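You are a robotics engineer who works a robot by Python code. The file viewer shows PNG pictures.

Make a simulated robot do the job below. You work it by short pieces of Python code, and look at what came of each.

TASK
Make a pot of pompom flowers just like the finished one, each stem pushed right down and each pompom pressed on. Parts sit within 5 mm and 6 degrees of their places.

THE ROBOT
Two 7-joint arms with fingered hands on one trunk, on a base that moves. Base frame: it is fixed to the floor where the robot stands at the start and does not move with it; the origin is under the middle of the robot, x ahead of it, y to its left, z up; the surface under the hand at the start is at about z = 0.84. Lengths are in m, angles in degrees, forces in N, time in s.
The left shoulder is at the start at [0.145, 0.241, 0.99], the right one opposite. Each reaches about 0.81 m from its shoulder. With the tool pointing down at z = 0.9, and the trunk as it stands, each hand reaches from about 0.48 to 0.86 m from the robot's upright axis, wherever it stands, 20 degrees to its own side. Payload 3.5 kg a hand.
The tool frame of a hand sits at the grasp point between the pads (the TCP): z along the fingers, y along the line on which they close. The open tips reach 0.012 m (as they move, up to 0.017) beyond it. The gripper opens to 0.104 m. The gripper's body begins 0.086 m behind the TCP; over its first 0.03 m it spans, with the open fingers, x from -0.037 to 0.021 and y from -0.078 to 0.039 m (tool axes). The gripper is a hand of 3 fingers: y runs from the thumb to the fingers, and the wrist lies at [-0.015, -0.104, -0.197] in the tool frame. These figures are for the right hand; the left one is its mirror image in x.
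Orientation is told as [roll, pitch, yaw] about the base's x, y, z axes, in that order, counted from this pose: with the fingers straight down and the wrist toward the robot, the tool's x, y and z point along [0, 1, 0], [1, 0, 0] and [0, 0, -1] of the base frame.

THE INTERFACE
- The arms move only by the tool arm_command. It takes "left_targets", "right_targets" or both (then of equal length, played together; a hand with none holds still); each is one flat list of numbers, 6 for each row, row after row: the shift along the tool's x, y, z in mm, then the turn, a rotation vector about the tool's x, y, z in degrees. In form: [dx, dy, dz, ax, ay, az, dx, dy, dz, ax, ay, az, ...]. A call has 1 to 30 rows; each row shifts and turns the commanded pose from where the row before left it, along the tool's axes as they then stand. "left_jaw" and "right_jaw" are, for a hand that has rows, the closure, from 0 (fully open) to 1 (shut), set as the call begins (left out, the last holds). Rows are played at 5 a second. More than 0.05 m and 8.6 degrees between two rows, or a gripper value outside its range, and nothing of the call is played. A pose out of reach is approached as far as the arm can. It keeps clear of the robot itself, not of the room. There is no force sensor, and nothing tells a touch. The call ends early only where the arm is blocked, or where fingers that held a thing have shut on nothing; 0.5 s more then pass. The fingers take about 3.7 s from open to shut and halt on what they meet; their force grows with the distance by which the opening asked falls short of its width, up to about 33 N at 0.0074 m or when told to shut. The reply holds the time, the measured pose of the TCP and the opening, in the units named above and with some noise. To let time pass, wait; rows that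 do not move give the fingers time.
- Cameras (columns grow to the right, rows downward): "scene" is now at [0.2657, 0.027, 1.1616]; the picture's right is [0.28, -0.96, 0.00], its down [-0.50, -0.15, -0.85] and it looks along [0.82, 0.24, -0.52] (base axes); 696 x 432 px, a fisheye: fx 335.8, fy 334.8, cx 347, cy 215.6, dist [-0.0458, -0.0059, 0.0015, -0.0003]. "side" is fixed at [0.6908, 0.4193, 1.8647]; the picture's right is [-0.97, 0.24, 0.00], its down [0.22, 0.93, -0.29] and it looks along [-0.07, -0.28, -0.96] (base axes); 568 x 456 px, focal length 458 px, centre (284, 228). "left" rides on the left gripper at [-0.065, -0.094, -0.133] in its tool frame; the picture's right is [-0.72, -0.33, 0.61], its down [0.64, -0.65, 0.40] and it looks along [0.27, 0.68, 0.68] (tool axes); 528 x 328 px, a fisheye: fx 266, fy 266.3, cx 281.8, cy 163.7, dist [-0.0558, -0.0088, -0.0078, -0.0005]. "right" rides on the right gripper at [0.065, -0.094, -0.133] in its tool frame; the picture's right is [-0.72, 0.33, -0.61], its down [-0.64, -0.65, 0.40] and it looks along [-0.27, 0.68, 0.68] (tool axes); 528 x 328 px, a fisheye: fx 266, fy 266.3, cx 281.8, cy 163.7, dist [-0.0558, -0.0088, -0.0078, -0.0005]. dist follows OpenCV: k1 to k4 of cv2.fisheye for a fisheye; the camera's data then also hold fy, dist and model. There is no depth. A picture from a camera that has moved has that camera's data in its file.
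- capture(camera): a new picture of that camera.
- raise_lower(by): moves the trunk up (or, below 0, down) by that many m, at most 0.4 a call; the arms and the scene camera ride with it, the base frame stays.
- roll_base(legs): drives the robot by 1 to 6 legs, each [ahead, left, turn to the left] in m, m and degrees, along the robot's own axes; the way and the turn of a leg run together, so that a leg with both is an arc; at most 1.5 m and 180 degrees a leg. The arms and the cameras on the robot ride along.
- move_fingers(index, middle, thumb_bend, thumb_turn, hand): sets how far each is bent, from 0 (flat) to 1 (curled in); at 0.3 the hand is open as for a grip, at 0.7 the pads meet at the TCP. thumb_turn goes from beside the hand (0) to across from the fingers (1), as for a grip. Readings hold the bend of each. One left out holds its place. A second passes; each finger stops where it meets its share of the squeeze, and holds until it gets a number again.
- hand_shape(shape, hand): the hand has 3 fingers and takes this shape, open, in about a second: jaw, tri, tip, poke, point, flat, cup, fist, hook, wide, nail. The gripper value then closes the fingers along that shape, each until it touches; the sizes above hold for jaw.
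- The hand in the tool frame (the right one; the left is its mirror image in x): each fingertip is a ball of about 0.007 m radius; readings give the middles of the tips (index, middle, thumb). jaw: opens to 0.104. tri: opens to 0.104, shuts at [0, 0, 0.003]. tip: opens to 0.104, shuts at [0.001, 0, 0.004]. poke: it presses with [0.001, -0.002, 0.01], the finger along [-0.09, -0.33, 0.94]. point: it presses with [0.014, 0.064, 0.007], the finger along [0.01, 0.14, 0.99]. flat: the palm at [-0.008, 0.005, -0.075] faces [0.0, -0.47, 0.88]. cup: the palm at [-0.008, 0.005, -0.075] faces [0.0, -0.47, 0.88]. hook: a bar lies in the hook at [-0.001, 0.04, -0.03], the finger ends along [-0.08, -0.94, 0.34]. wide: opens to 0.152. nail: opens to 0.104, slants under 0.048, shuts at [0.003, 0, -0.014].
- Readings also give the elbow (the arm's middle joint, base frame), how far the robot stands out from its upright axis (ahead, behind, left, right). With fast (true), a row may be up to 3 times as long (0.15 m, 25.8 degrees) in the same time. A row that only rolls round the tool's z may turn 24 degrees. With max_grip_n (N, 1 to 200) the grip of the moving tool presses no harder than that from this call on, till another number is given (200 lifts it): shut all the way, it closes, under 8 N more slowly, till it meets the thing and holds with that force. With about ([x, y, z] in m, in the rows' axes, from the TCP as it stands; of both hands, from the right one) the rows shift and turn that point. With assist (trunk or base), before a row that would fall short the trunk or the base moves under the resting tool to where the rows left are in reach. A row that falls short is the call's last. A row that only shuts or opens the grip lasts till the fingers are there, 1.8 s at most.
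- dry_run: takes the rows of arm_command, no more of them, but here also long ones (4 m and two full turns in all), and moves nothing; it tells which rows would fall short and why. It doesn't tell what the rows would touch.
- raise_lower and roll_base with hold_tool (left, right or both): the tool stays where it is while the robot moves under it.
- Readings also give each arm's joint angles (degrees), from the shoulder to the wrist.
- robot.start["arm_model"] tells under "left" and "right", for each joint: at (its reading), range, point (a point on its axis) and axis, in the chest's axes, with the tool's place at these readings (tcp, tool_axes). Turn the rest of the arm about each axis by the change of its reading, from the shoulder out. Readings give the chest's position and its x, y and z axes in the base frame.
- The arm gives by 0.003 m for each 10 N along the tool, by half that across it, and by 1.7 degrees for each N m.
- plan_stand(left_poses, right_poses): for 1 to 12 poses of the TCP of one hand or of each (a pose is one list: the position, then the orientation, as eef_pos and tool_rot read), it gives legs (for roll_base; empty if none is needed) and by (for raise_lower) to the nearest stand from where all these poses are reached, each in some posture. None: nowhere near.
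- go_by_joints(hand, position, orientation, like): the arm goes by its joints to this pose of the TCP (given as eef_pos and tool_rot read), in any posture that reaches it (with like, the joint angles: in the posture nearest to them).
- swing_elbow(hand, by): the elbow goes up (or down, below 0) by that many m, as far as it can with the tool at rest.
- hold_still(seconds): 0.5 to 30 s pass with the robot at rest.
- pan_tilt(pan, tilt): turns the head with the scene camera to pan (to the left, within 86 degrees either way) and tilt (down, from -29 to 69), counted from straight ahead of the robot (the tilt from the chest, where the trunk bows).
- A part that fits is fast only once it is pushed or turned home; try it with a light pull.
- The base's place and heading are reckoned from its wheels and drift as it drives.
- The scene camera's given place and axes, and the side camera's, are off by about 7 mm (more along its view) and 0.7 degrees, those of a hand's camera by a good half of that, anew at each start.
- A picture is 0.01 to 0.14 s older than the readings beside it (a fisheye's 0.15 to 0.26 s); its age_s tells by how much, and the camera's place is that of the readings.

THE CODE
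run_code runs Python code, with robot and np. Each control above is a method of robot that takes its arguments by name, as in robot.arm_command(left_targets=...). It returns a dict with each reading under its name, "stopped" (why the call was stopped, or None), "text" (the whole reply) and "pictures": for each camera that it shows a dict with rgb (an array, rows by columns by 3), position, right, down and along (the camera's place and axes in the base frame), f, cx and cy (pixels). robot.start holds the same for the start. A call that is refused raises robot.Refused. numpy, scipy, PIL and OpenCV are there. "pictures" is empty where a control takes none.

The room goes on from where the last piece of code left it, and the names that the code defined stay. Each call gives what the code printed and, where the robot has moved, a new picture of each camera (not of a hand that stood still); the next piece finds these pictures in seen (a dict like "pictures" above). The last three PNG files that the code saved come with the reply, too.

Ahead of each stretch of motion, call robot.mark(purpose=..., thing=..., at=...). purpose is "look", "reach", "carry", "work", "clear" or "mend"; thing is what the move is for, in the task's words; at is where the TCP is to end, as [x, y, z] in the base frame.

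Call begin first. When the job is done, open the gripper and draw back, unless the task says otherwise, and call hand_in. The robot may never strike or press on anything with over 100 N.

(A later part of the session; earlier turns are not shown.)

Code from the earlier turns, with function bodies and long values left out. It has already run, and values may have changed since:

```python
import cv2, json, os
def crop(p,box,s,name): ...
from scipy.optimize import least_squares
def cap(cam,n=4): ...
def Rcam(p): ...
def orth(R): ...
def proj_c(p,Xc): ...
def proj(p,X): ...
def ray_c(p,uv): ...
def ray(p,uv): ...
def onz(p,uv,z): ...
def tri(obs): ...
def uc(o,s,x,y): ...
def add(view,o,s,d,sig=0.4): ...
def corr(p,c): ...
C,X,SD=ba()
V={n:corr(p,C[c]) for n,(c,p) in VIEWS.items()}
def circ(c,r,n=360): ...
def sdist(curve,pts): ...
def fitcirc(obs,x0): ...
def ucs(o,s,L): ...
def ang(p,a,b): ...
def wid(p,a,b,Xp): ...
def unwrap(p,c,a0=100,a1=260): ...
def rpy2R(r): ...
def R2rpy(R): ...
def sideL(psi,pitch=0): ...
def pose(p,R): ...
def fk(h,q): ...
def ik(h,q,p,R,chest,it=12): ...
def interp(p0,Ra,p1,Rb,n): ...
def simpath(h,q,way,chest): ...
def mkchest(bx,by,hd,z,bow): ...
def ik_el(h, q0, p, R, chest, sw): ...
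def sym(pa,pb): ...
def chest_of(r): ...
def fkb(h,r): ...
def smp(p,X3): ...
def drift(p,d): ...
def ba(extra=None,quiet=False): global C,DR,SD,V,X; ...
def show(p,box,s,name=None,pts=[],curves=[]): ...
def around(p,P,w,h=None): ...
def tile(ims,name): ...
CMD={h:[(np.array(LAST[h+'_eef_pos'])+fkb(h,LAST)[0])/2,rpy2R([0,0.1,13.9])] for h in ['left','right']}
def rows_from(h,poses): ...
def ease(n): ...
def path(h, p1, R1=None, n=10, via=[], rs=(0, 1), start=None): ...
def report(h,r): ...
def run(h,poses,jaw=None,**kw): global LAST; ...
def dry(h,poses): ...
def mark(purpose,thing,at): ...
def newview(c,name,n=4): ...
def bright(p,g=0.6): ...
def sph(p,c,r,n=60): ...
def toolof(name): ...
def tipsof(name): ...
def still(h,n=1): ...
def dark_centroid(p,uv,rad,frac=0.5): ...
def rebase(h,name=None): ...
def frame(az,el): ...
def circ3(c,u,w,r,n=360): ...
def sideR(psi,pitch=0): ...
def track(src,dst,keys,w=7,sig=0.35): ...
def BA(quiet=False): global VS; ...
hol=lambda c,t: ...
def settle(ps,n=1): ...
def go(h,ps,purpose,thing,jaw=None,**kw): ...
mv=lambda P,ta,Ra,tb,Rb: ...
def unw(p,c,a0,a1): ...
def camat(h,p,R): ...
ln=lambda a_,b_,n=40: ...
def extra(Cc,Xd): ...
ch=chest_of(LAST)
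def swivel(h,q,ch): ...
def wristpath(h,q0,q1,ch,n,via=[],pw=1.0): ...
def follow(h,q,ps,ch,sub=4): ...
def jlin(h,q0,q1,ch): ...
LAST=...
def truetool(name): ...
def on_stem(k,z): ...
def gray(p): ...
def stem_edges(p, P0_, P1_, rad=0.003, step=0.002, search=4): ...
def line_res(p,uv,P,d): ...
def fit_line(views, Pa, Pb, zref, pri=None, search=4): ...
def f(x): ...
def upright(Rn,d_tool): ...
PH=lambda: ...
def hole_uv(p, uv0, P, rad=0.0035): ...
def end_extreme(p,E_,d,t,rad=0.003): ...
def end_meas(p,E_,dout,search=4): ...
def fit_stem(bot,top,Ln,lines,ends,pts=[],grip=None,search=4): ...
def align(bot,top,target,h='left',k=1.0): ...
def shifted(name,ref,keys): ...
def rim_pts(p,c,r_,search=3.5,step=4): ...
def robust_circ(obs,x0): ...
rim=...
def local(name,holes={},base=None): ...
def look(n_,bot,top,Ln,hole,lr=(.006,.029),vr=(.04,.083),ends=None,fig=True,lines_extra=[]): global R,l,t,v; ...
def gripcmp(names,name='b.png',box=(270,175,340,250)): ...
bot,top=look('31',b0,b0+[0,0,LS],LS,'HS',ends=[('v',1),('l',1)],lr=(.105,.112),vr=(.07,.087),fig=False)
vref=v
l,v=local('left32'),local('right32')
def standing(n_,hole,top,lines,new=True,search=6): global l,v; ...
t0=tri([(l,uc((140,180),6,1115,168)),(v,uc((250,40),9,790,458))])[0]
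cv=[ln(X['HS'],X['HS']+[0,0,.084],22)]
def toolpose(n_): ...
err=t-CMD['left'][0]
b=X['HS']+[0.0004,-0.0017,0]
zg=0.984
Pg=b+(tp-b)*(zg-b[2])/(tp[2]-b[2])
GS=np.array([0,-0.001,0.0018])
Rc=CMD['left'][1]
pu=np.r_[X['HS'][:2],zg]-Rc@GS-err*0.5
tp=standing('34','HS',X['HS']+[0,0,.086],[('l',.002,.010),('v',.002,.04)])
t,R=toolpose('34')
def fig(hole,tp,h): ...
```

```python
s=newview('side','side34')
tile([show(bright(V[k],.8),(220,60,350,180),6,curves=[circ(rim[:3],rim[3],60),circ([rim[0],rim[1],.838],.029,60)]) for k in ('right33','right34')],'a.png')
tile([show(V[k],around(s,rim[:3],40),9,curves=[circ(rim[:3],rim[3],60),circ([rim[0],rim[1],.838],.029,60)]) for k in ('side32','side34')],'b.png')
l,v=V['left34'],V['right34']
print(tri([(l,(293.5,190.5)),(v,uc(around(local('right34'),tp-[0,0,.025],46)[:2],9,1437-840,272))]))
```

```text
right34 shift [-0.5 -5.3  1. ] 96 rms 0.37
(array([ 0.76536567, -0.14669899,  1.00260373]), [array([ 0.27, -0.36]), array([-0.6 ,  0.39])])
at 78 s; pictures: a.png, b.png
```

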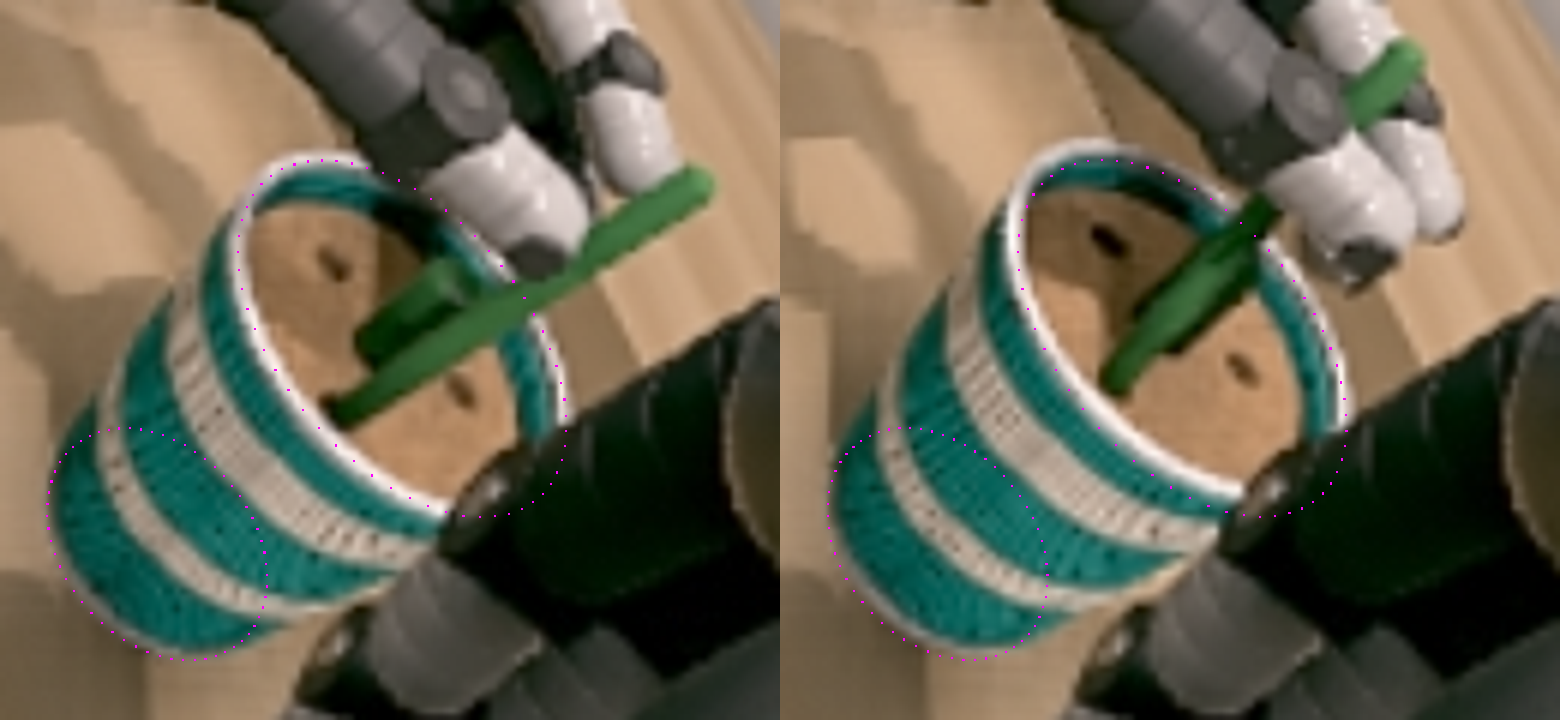

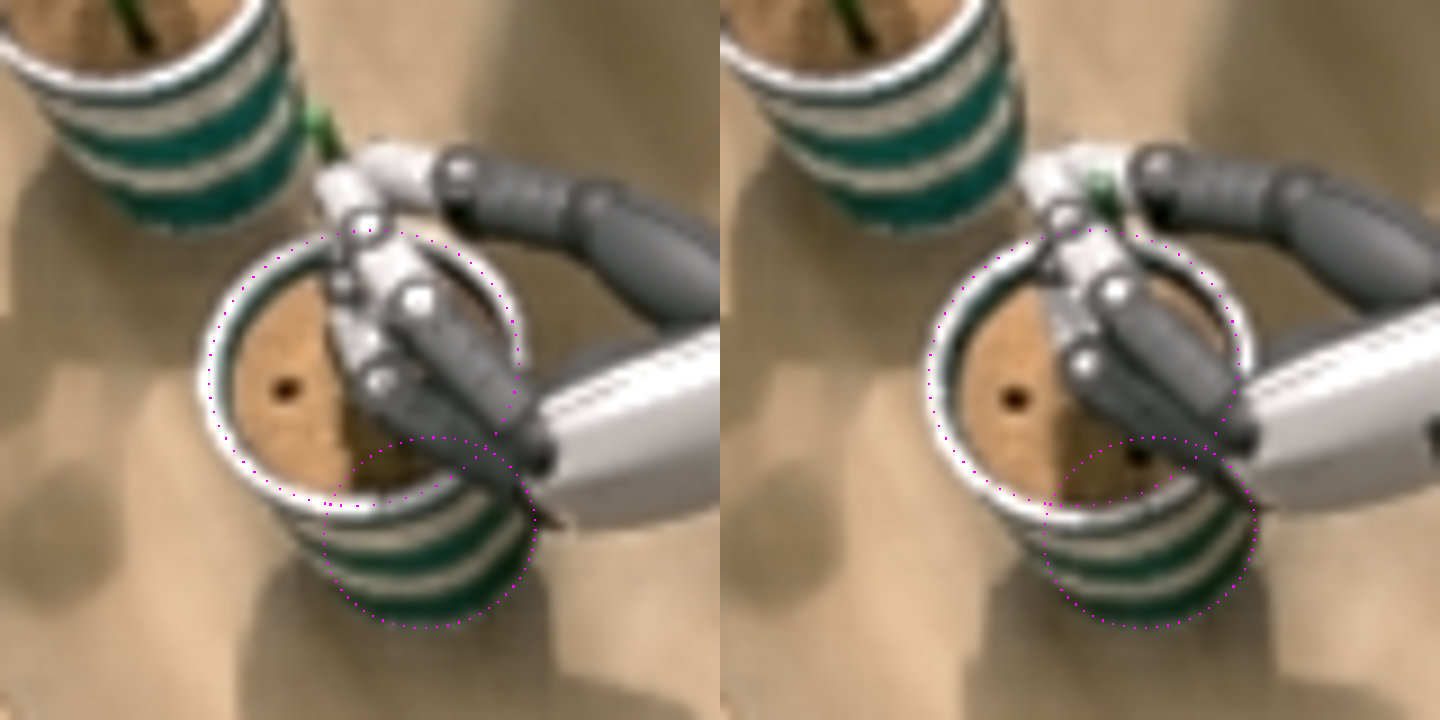

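```python
r=go('left',path('left',CMD['left'][0]+Rc[:,2]*[0.008,0.008,0],Rc,4),'mend','pot')
mark('clear','short stem',CMD['left'][0]); r=run('left',still('left',4),jaw=0.8,max_grip_n=5)
newview('left','left35'); newview('right','right35'); newview('side','side35'); local('side35')
l,v=local('left35'),local('right35')
cv=[ln(X['HS'],X['HS']+[0,0,.084],22),circ(rim[:3],rim[3],60)]+[circ(X[k],.0035,16) for k in ['HS','HL','HM']]
tile([show(bright(l,.8),(210,170,330,290),7,curves=cv),show(bright(v,.8),(250,55,350,150),9,curves=cv)],'a.png')
```

```text
t 79.4 left stopped=None cmd [ 0.7763 -0.1647  0.9837] | eef-cmd [ 1.7 -0.7 -0. ] fk-cmd [ 0.6 -0.2 -0.2]
   rot err [ 0.   0.  -0.1] open 0.0 q [35.1, 8.2, -70.0, 98.9, 133.2, 47.8, -15.0] elbow [0.4146, 0.1523, 0.9541] chest [0.309, -0.1405, 1.2171]
   tips [[-0.0047, 0.0049, 0.0037], [0.0108, 0.0028, 0.0031], [0.0011, -0.0029, 0.0017]]
t 81.4 left stopped=None cmd [ 0.7763 -0.1647  0.9837] | eef-cmd [ 1.7 -0.6 -0. ] fk-cmd [ 0.6  0.3 -0.4]
   rot err [-0.   0.  -0.2] open 0.019 q [35.1, 8.3, -70.0, 98.9, 133.1, 47.7, -15.0] elbow [0.4146, 0.1523, 0.9541] chest [0.309, -0.1405, 1.2171]
   tips [[-0.0053, 0.0165, 0.0043], [0.0113, 0.018, 0.0047], [0.0003, -0.0179, 0.0017]]
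left35 cam-cmd [1.2 1.3 0.6]
right35 cam-cmd [-0.7  0.6  1.3]
  side35 shift [ 0.1 -0.2  0. ] 77 rms 0.09
  left35 shift [-0.  -1.8 -0.5] 37 rms 0.33
  right35 shift [-0.1 -0.5  0.4] 71 rms 0.35
at 81 s; pictures: scene, left, side, a.png
```

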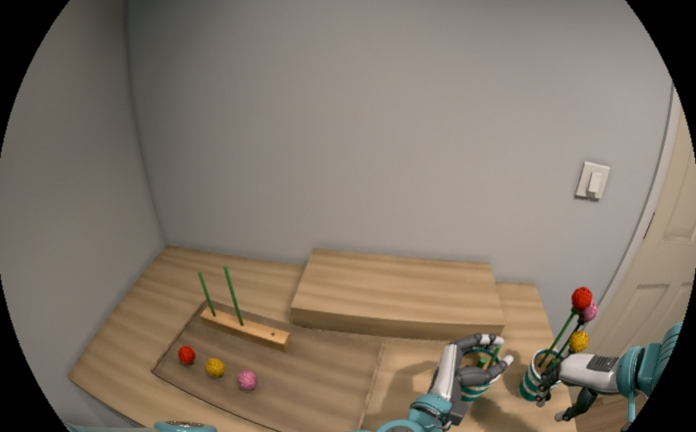

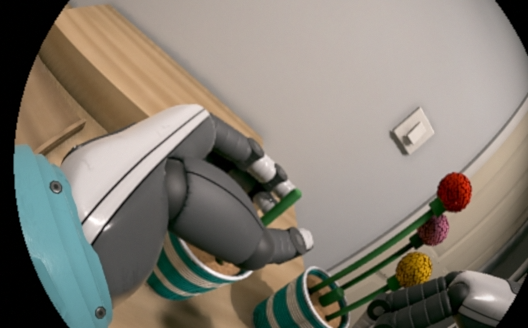

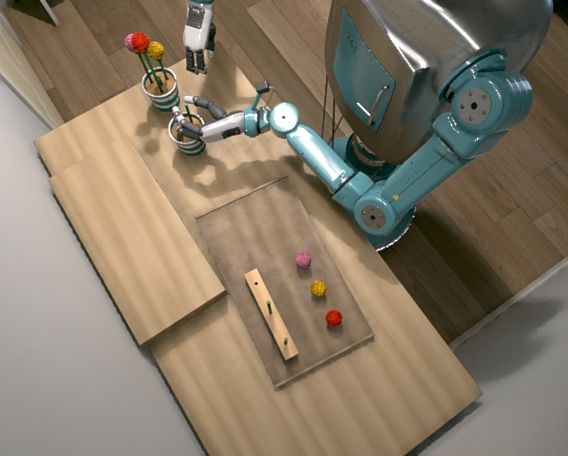

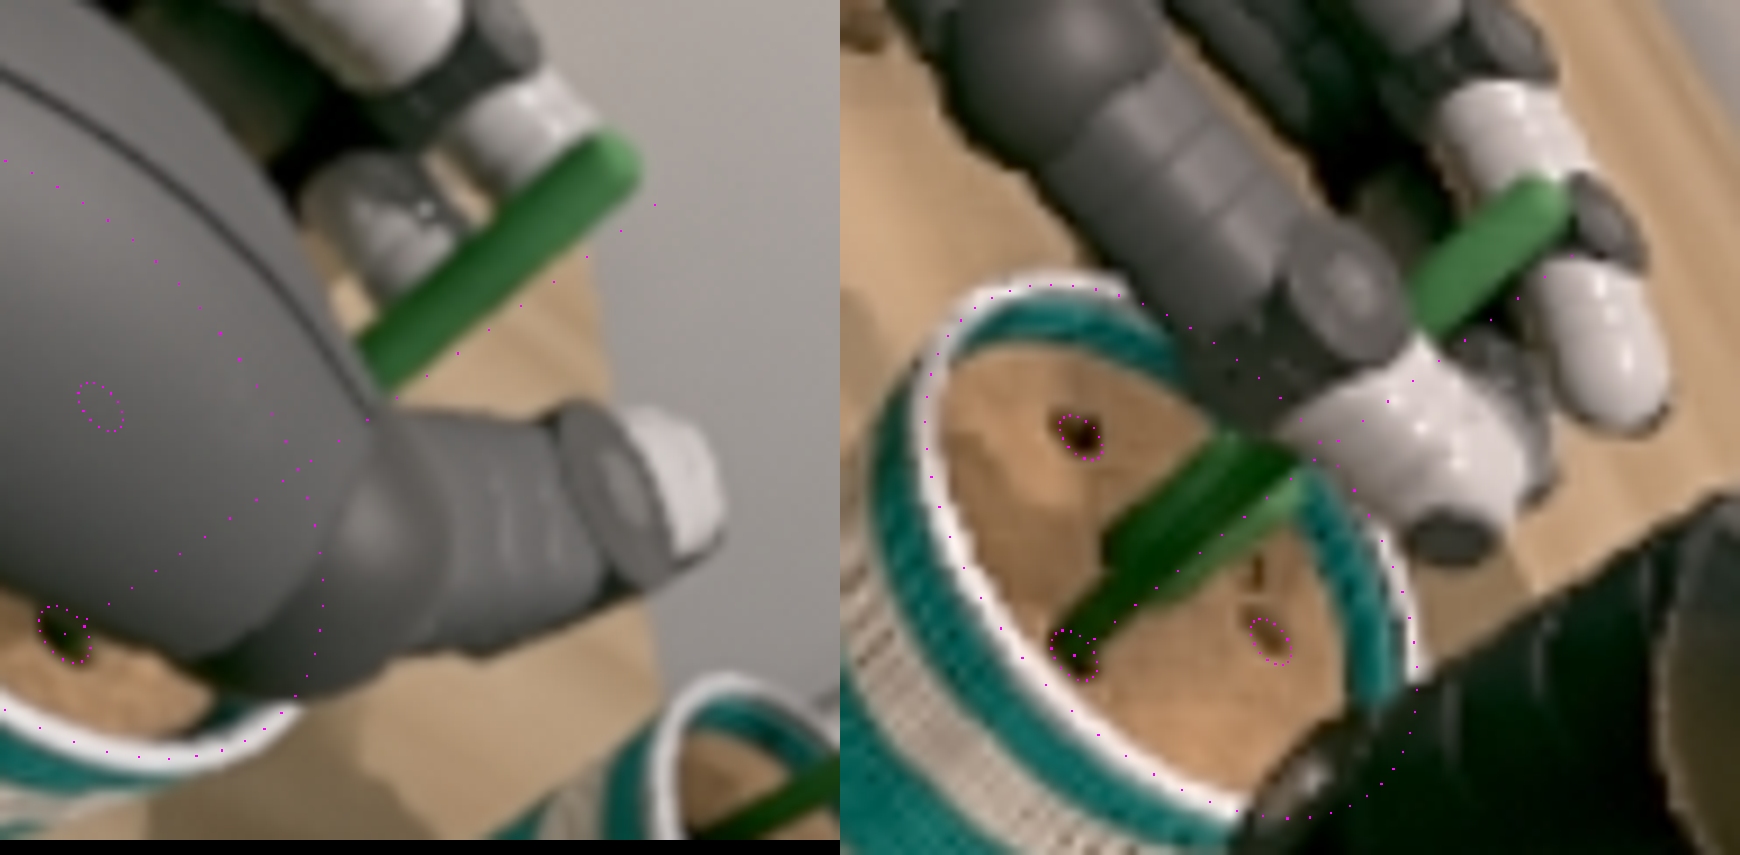

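```python
RM=sideL(0); GS=np.array([0,-0.0008,0.0032])
gM=on_stem('M',0.9805)-RM@GS; pre=gM-RM[:,2]*0.014; p0=CMD['left'][0]
ps=path('left',p0+[-0.002,0.003,0.05],None,5)[:-1]
ps=path('left',pre,RM,28,via=[p0+[0,0,0.07],p0+[0,0,0.09],p0+[0,0,0.10],[0.66,0.1,1.08],[0.58,0.37,1.0]],rs=(0.12,0.92))
print(np.array([p for p,_ in ps]).round(3)[[0,1,2,3,4,5,6,8,12,16,18,20,22,24,26,27]])
print(follow('left',LAST['left_joint angles'],ps,ch,1)[::4].round(0))
```

```text
[[ 0.776 -0.165  0.991]
 [ 0.776 -0.165  1.001]
 [ 0.776 -0.165  1.014]
 [ 0.776 -0.163  1.03 ]
 [ 0.773 -0.157  1.048]
 [ 0.766 -0.141  1.059]
 [ 0.758 -0.119  1.065]
 [ 0.738 -0.069  1.067]
 [ 0.696  0.047  1.059]
 [ 0.658  0.169  1.04 ]
 [ 0.644  0.227  1.028]
 [ 0.634  0.278  1.016]
 [ 0.631  0.321  1.003]
 [ 0.635  0.354  0.992]
 [ 0.649  0.369  0.983]
 [ 0.656  0.37   0.98 ]]
[[ 36.   8. -70. 101. 135.  49. -17.   0.  42.  15.  95.]
 [ 40.   9. -68. 110. 145.  56. -26.   0.  43.  16.  97.]
 [ 35.  21. -65. 126. 144.  65. -28.   0.  40.  21.  96.]
 [ 25.  37. -59. 138. 137.  70. -21.   0.  32.  28.  98.]
 [ 14.  55. -50. 140. 131.  73.  -5.   0.  25.  34. 103.]
 [  5.  68. -44. 134. 129.  76.  13.   0.  22.  37. 108.]
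 [  4.  72. -41. 123. 131.  73.  23.   0.  22.  37. 110.]]
at 81 s; pictures: none, as the robot has not moved
```

```python
ps=path('left',pre,RM,26,via=[p0+[0,0,0.07],p0+[0,0,0.09],p0+[0,0,0.10],[0.68,0.1,1.07],[0.60,0.37,1.0]],rs=(0.12,0.92))
r=go('left',settle(ps),'reach','middle-length stem')
l=newview('left','left36'); s=newview('side','side36'); T=tipsof('left36')
st=[X[k] for k in X if k not in('h1','h2','h3','peg','Stop')]
show(bright(l,.8),(170,120,420,328),5,'a.png',pts=st,curves=[sph(l,c,.007,40) for c in T]+[ln(X['Mb'],X['Mtop'])])
show(s,around(s,gM,25),14,'b.png',pts=st,curves=[sph(s,c,.007,30) for c in T]); print(around(s,gM,25))
```

```text
t 87.1 left stopped=None cmd [0.6563 0.3701 0.9805] | eef-cmd [ 0.9 -0.5  0.5] fk-cmd [ 1.2  0.1 -0.3]
   rot err [-0.2 -0.3 -0.2] open 0.019 q [7.5, 67.7, -40.6, 116.0, 130.2, 67.2, 23.7] elbow [0.2291, 0.3677, 1.0866] chest [0.3088, -0.1405, 1.2177]
   tips [[-0.0053, 0.0165, 0.0043], [0.0113, 0.018, 0.0047], [0.0003, -0.0179, 0.0017]]
left36 cam-cmd [ 0.  -0.2  0.2]
[262, 315, 312, 365]
at 87 s; pictures: scene, left, side, a.png, b.png
```

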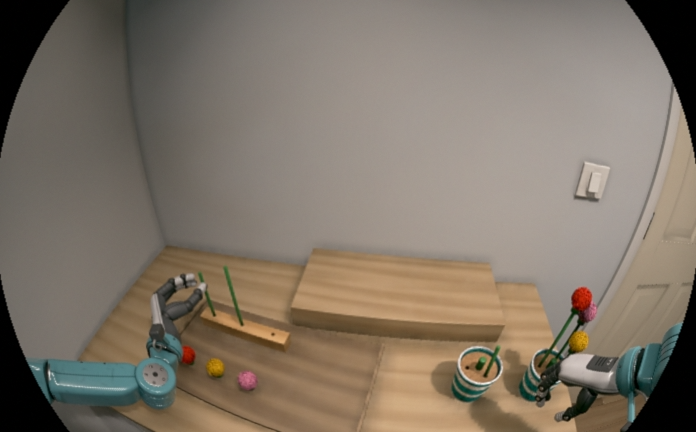

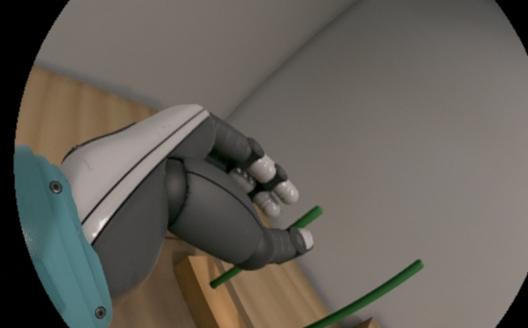

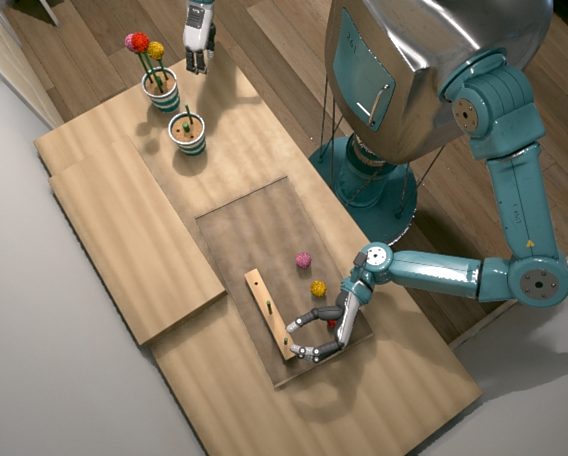

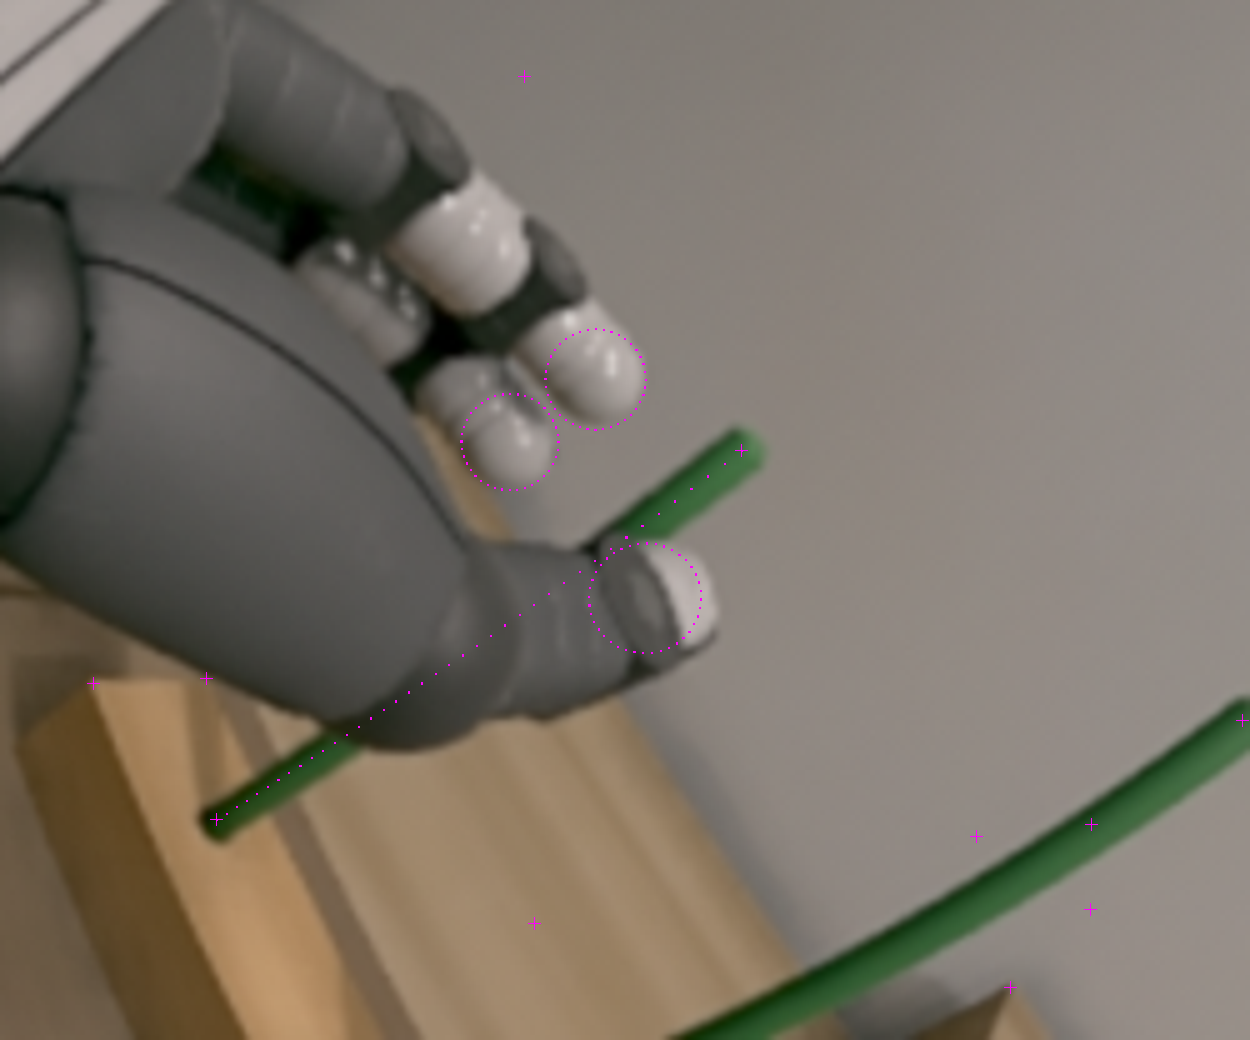

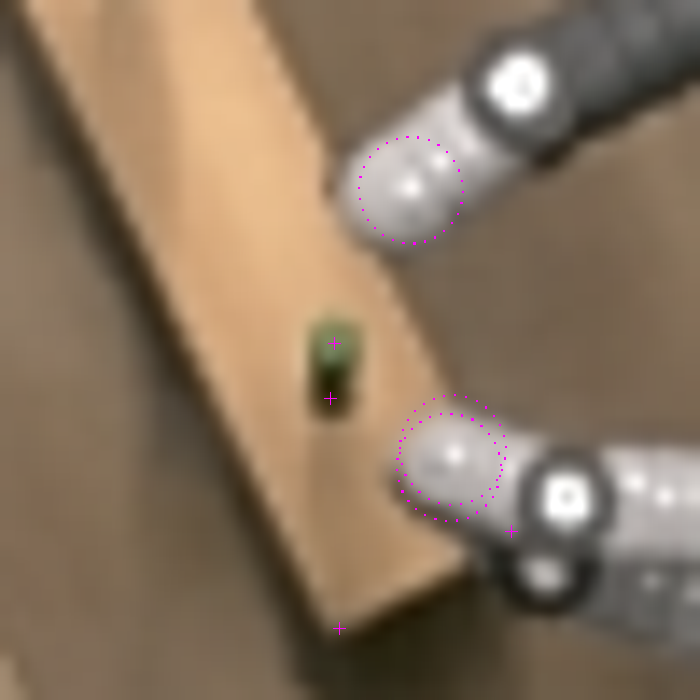

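```python
add('left36',(170,120),5,dict(Mtop=(745,447),Mb=(216,823),rk3=(93,682),ri2=(1011,987)),0.35)
KEEP={k:X[k].copy() for k in ['HS','HM','HL']}; C_old=C.copy(); BA(True); X.update(KEEP)
t,R=truetool('left36'); print('tool-cmd',((t-CMD['left'][0])*1e3).round(1),X['Mtop'].round(4))
d=on_stem('M',0.9805)-RM@GS-t; print('step',d)
r=go('left',settle(path('left',CMD['left'][0]+d,RM,4)),'reach','middle-length stem',jaw=0.87)
def stem_in_jaw(name,k):
    l=newview('left',name); t,R=toolof(name); tp_=X[k+'top']
    e=stem_edges(l,tp_-[0,0,.013],tp_-[0,0,.003],step=.001); px=np.median(line_res(l,e[:,:2],t+R@GS,-R[:,0]))
    ts=np.array([t,LAST['left_eef_pos'],fkb('left',LAST)[0]]); print('stem in tool (by pose)',((on_stem(k,t[2])-ts)@R*1e3).round(1).tolist(),' across the view: %.2f px'%px,len(e),' (per mm z: %.2f, y: %.2f)'%tuple(np.median(line_res(l,e[:,:2],t+R@(GS-dd),-R[:,0]))-px for dd in ([0,0,.001],[0,.001,0])))
    s=newview('side','side'+name[4:]); T=tipsof(name)
    tile([show(bright(l,.8),(205,170,335,300),6,curves=[sph(l,c,.007,40) for c in T]+[ln(t+R@GS+[0,0,.02],t+R@GS-[0,0,.11])]),show(s,around(s,t,25),14,pts=[tp_],curves=[sph(s,c,.007,30) for c in T])],'a.png')
stem_in_jaw('left37','M')
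```

```text
rms 0.57 drift [-0.  -0.1 -0.9]
  outlier rk4 scene2 [-0.8  0.1]
  outlier ri3 right0 [0.6 1.9]
tool-cmd [ 1. -1. -0.] [0.6733 0.3691 0.9963]
step [0.01285284 0.00074396 0.00000925]
t 88.4 left stopped=None cmd [0.6691 0.3709 0.9805] | eef-cmd [ 2.2  0.8 -0.1] fk-cmd [2.  0.6 0.1]
   rot err [-0.2 -0.1 -0.3] open 0.0122 q [9.9, 65.6, -40.5, 114.1, 131.1, 65.4, 21.7] elbow [0.2351, 0.3629, 1.0715] chest [0.3089, -0.1405, 1.2177]
   tips [[-0.0062, 0.0132, 0.0042], [0.0108, 0.0137, 0.0039], [-0.0003, -0.0145, 0.0025]]
left37 cam-cmd [2.5 1.  0.4]
stem in tool (by pose) [[0.0, -2.2, 1.2], [-0.7, -2.6, 2.0], [-0.5, -2.3, 2.2]]  across the view: 0.81 px 10  (per mm z: 0.86, y: -1.26)
at 88 s; pictures: scene, left, side, a.png
```

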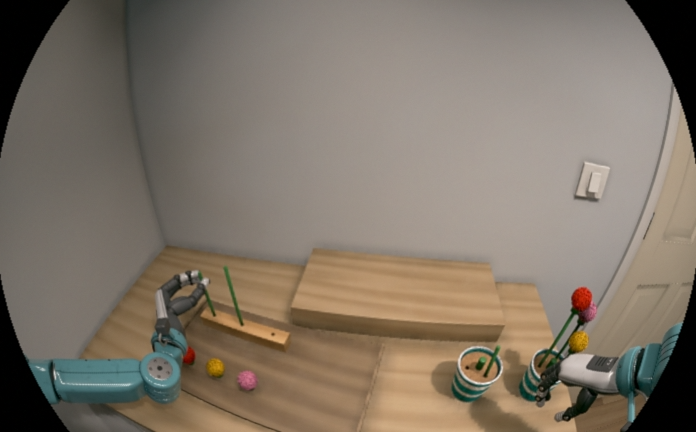

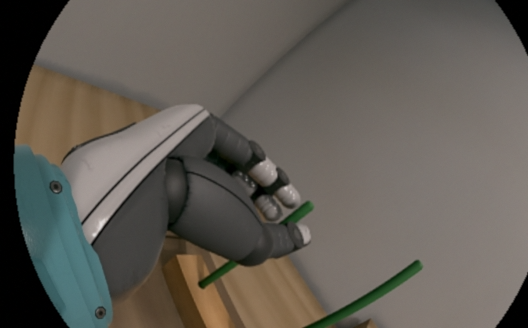

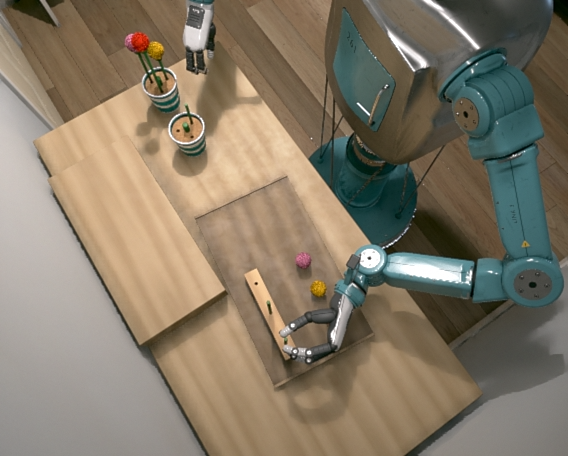

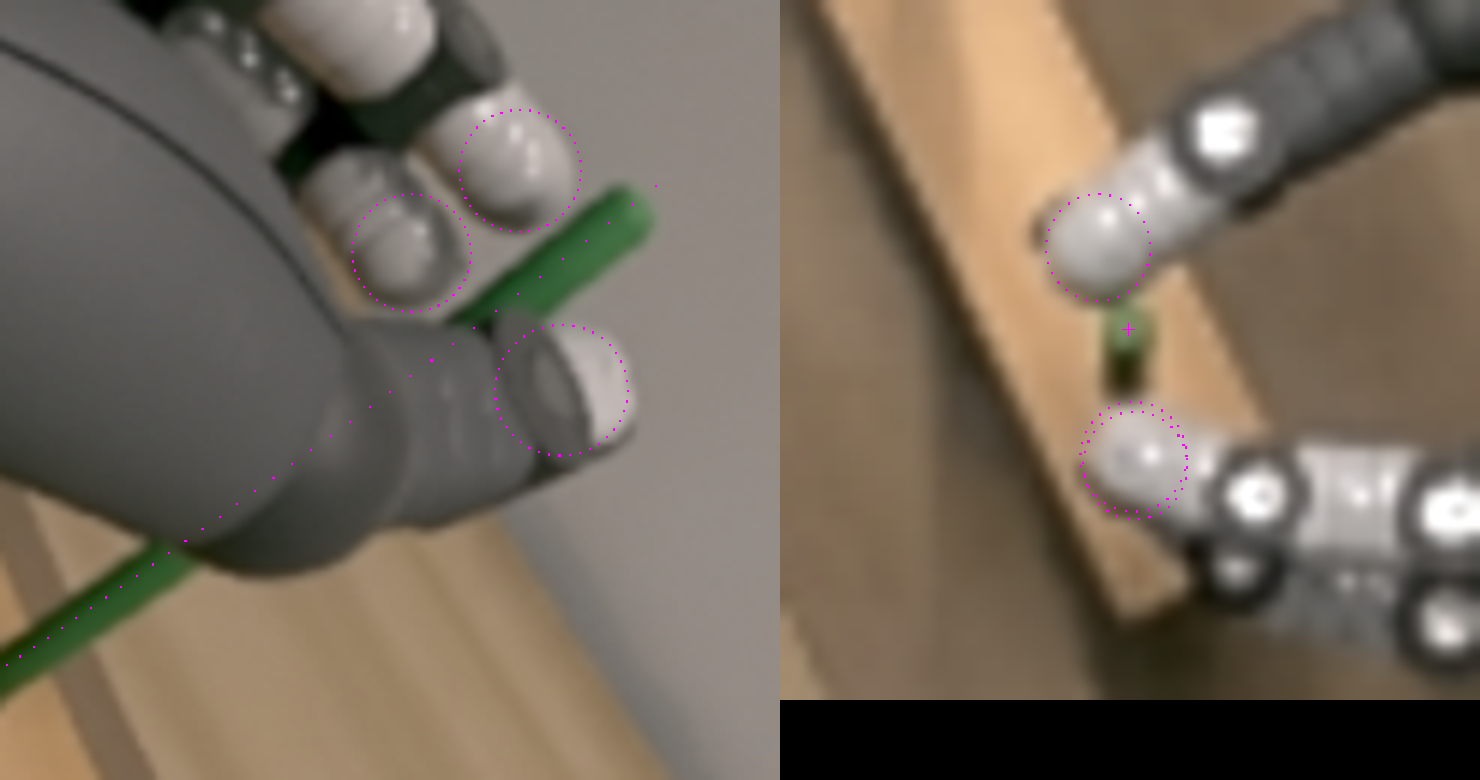

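```python
r=go('left',settle(path('left',CMD['left'][0]+[-0.0014,-0.0013,0],RM,2)),'reach','middle-length stem')
stem_in_jaw('left38','M')
```

```text
t 89.1 left stopped=None cmd [0.6677 0.3696 0.9805] | eef-cmd [ 3.2 -0.2  2.3] fk-cmd [ 2.1 -0.2 -0.3]
   rot err [-0.2 -0.1 -0.3] open 0.0129 q [9.6, 65.6, -40.5, 114.5, 131.0, 65.7, 21.6] elbow [0.2351, 0.3629, 1.0715] chest [0.3089, -0.1405, 1.2177]
   tips [[-0.0057, 0.0135, 0.004], [0.0108, 0.0137, 0.0039], [-0.0003, -0.0145, 0.0025]]
left38 cam-cmd [ 1.1 -0.3  1. ]
stem in tool (by pose) [[0.0, 0.3, 4.2], [1.4, -0.3, 2.4], [-1.2, -0.3, 3.5]]  across the view: 0.05 px 10  (per mm z: 0.87, y: -1.28)
at 89 s; pictures: scene, side, a.png
```

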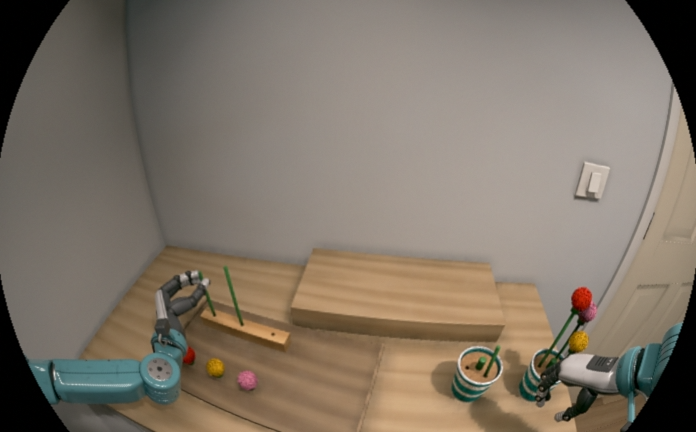

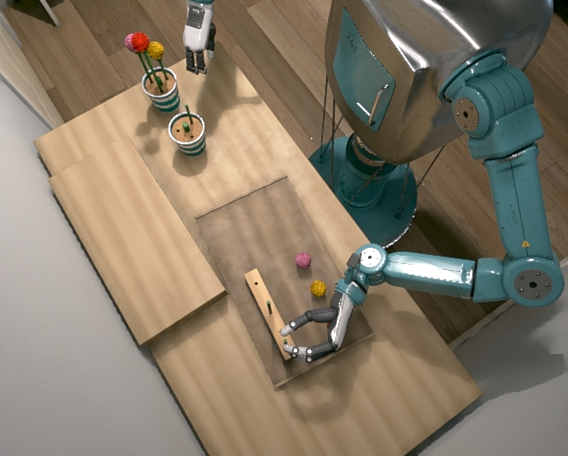

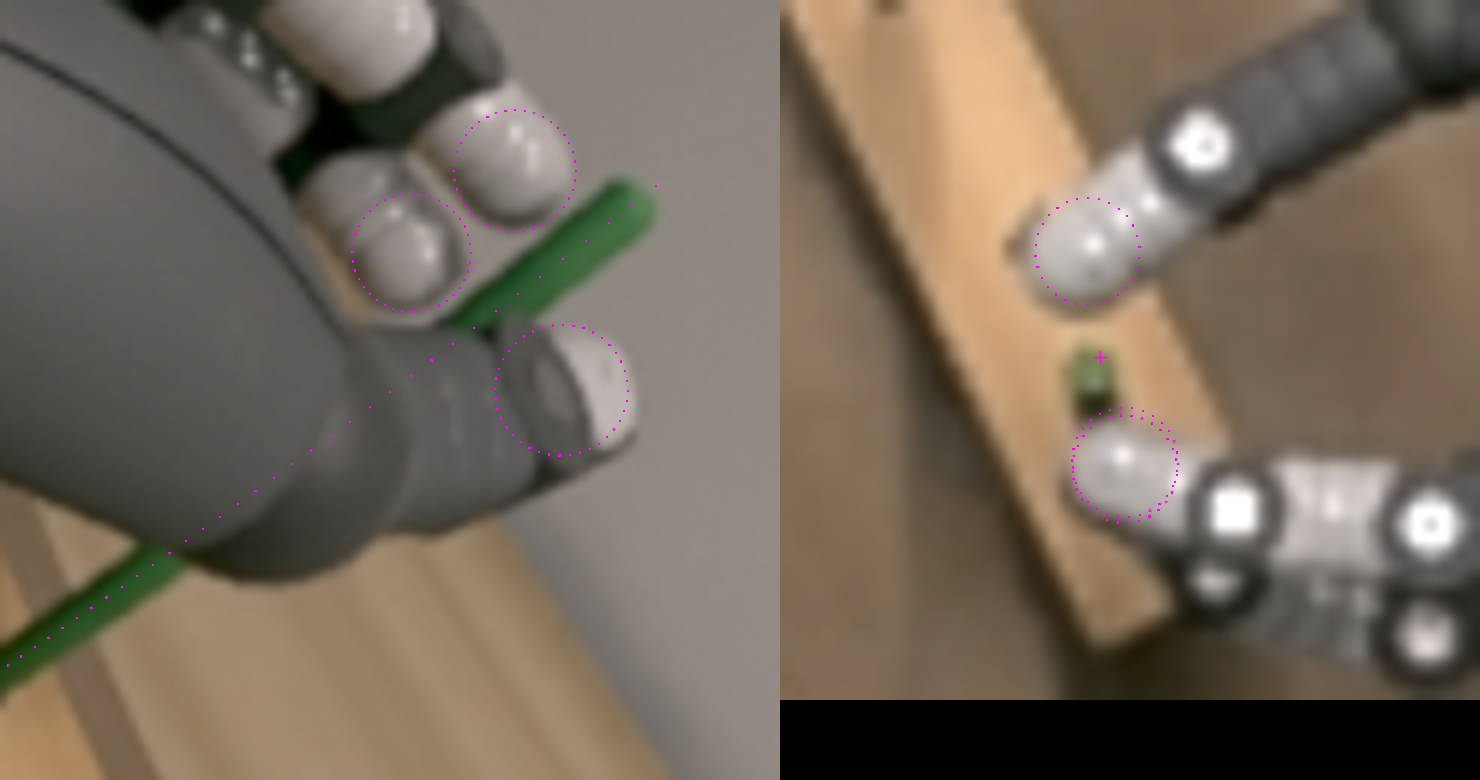

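```python
r=go('left',settle(path('left',CMD['left'][0]+[0.0013,0.0012,0],RM,1)),'reach','middle-length stem')
stem_in_jaw('left39','M'); os.replace('a.png','b.png')
r=run('left',still('left',1),jaw=1.0,max_grip_n=5)
r=run('left',still('left',2))
stem_in_jaw('left40','M')
```

```text
t 89.6 left stopped=None cmd [0.669  0.3708 0.9805] | eef-cmd [ 2.2 -0.9 -0.3] fk-cmd [ 1.9  0.9 -0. ]
   rot err [-0.2 -0.1 -0.3] open 0.0129 q [9.8, 65.6, -40.4, 114.1, 131.1, 65.4, 21.7] elbow [0.2351, 0.3629, 1.0715] chest [0.3089, -0.1405, 1.2177]
   tips [[-0.0057, 0.0135, 0.004], [0.0108, 0.0137, 0.0039], [-0.0003, -0.0145, 0.0025]]
left39 cam-cmd [ 1.8  0.9 -0.1]
stem in tool (by pose) [[0.0, -1.8, 1.8], [-0.6, -0.8, 2.1], [-0.3, -2.6, 2.4]]  across the view: -0.42 px 10  (per mm z: 0.86, y: -1.26)
t 90.9 left stopped=None cmd [0.669  0.3708 0.9805] | eef-cmd [ 2.2 -1.  -0.2] fk-cmd [1.9 0.9 0. ]
   rot err [-0.1 -0.3 -0.1] open 0.0022 q [9.8, 65.6, -40.4, 114.1, 131.1, 65.4, 21.7] elbow [0.2351, 0.3629, 1.0715] chest [0.3089, -0.1405, 1.2177]
   tips [[-0.006, 0.0065, 0.0042], [0.0111, 0.0082, 0.0043], [0.0001, -0.012, 0.0032]]
t 91.5 left stopped=None cmd [0.669  0.3708 0.9805] | eef-cmd [ 2.2 -1.  -0.2] fk-cmd [ 2.   0.5 -0.3]
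   rot err [-0.1 -0.3 -0.1] open 0.0021 q [9.8, 65.5, -40.4, 114.1, 131.1, 65.4, 21.7] elbow [0.2351, 0.3629, 1.0715] chest [0.3089, -0.1405, 1.2177]
   tips [[-0.006, 0.0065, 0.0042], [0.0111, 0.0082, 0.0043], [0.0001, -0.012, 0.0032]]
left40 cam-cmd [ 1.8  0.7 -0. ]
stem in tool (by pose) [[0.0, -1.6, 1.8], [-0.6, -0.7, 2.1], [-0.7, -2.1, 2.3]]  across the view: 1.42 px 8  (per mm z: 0.86, y: -1.27)
at 92 s; pictures: scene, left, side, b.png, a.png
```

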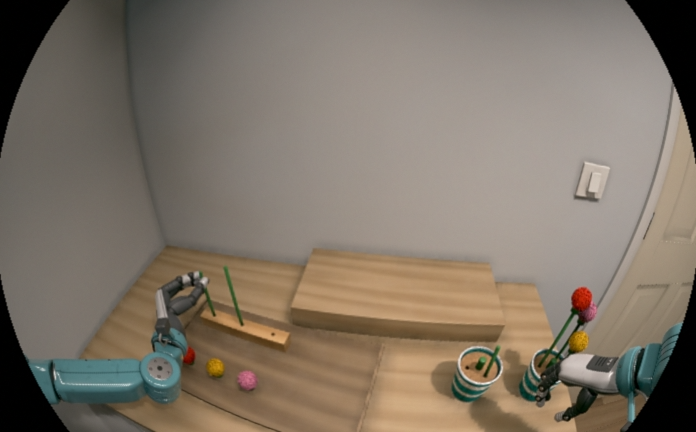

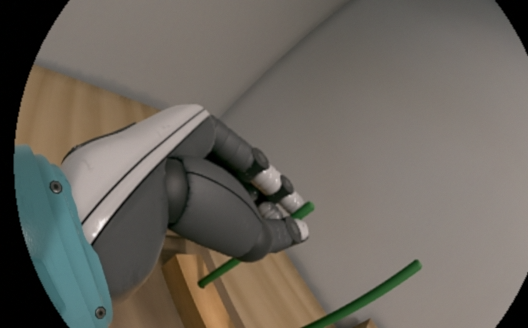

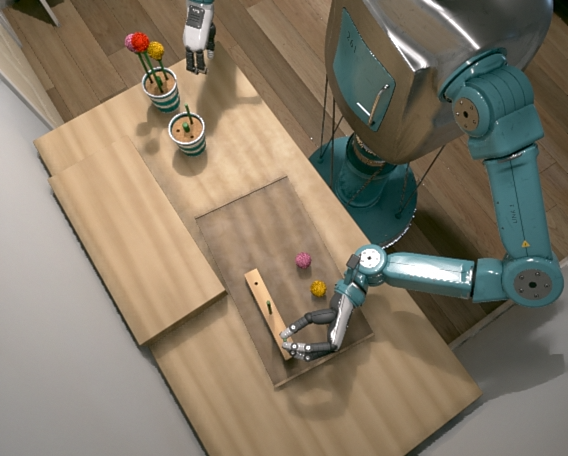

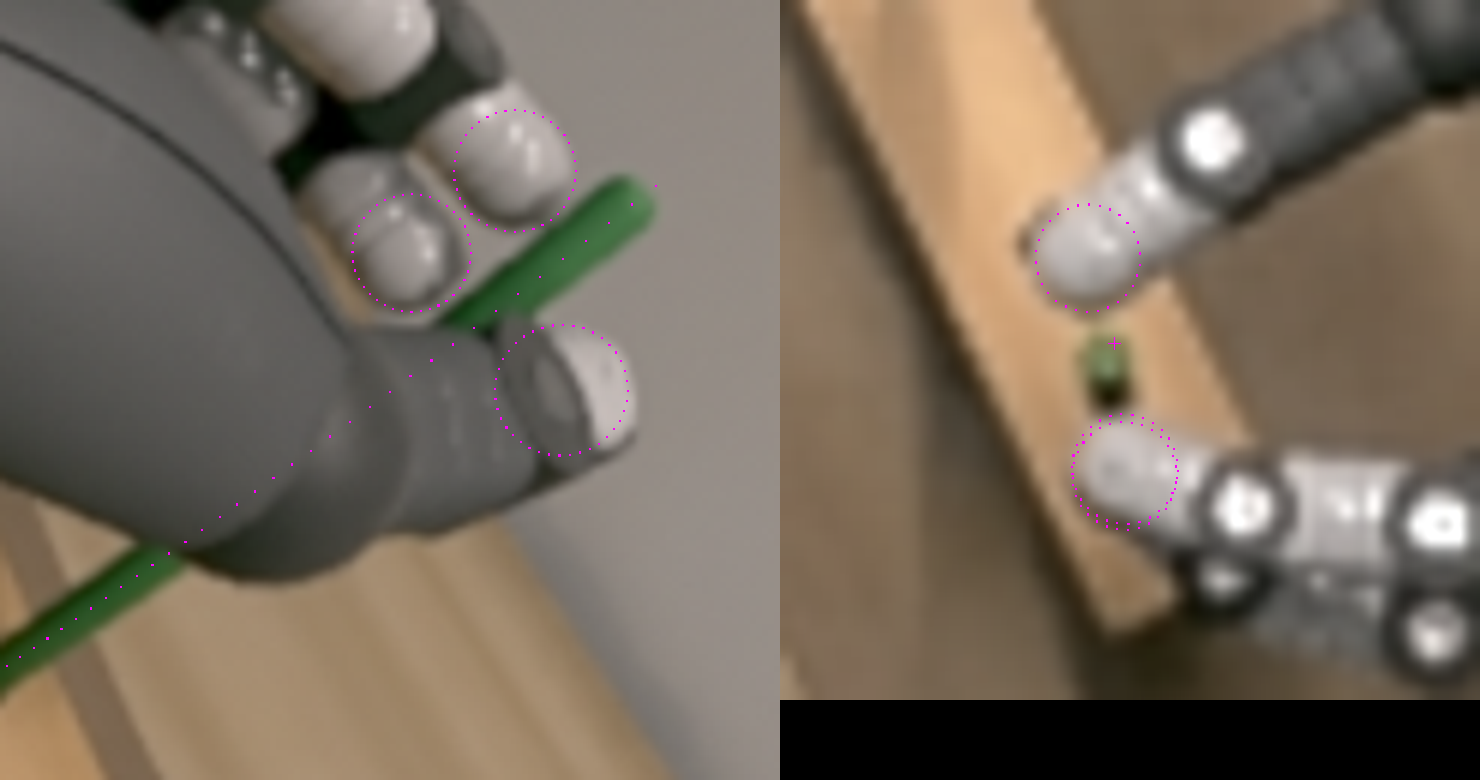

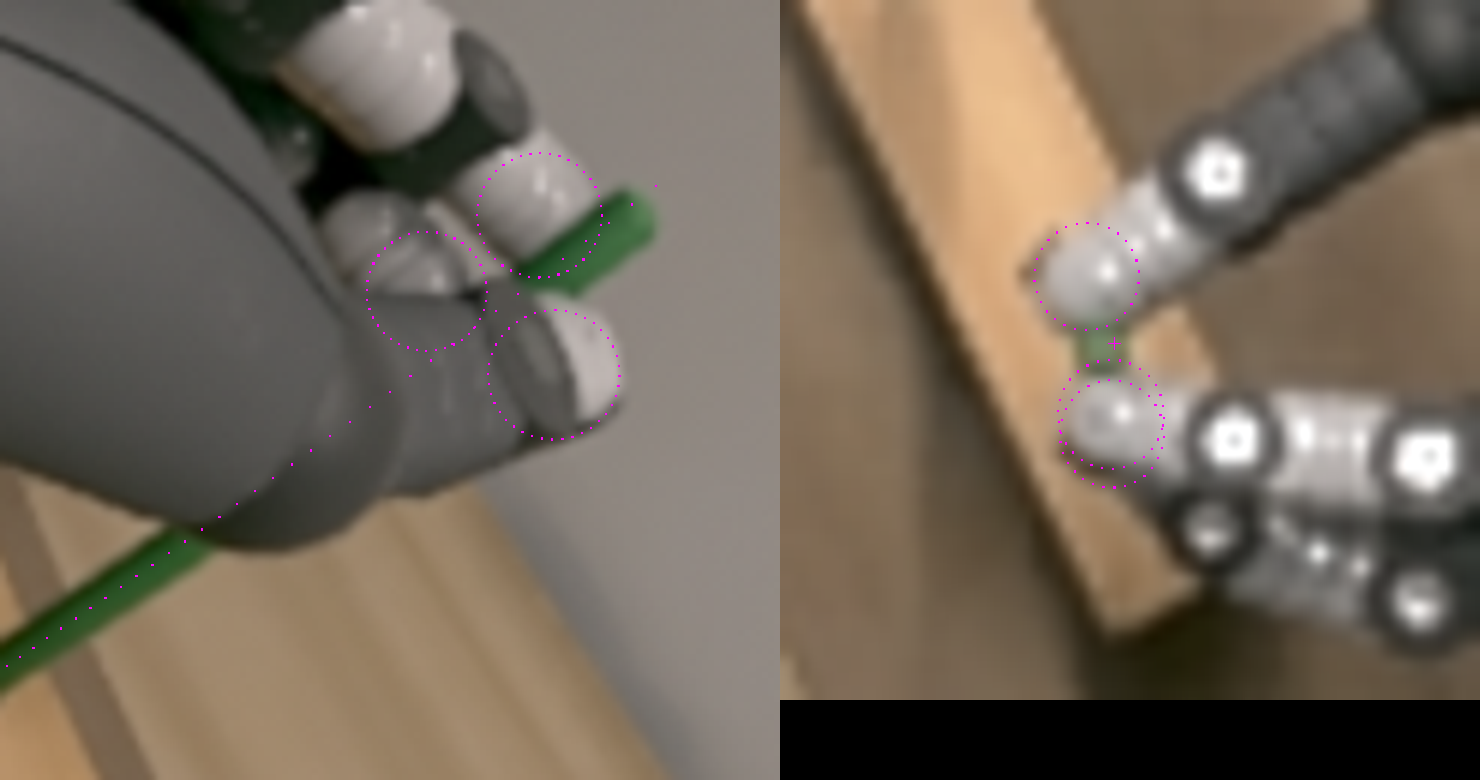

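```python
r=go('left',settle(path('left',CMD['left'][0]+[-0.001,0,0.042],RM,7)),'carry','middle-length stem')
l=newview('left','left41'); s=newview('side','side41'); sc=newview('scene','scene41'); T=tipsof('left41'); t,R=toolof('left41')
cv=[ln(t+R@GS+[0,0,.016],t+R@GS-[0,0,.133],30)]
bsc=around(sc,t-[0,0,.06],22,32); print(bsc,proj(sc,X['Mb']))
tile([show(bright(l,.8),(155,180,325,320),6,curves=cv),show(bright(sc,.8),bsc,12,curves=cv,pts=[X['Mb']])],'a.png')
gripcmp(['left40','left41']); show(s,around(s,t,25),14,'c.png')
```

```text
t 93.3 left stopped=None cmd [0.668  0.3708 1.0225] | eef-cmd [ 1.9 -0.2  1.2] fk-cmd [ 1.7  0.1 -0.6]
   rot err [-0.2  0.  -0. ] open 0.0021 q [10.2, 70.8, -37.5, 121.1, 137.9, 67.3, 18.0] elbow [0.2295, 0.3752, 1.1032] chest [0.3088, -0.1405, 1.2177]
   tips [[-0.006, 0.0065, 0.0042], [0.0111, 0.0082, 0.0043], [0.0001, -0.012, 0.0032]]
left41 cam-cmd [1.1 0.8 0.1]
[180, 254, 224, 318] [[214.40004388 314.43460304]]
at 93 s; pictures: scene, left, side, a.png, b.png, c.png
```

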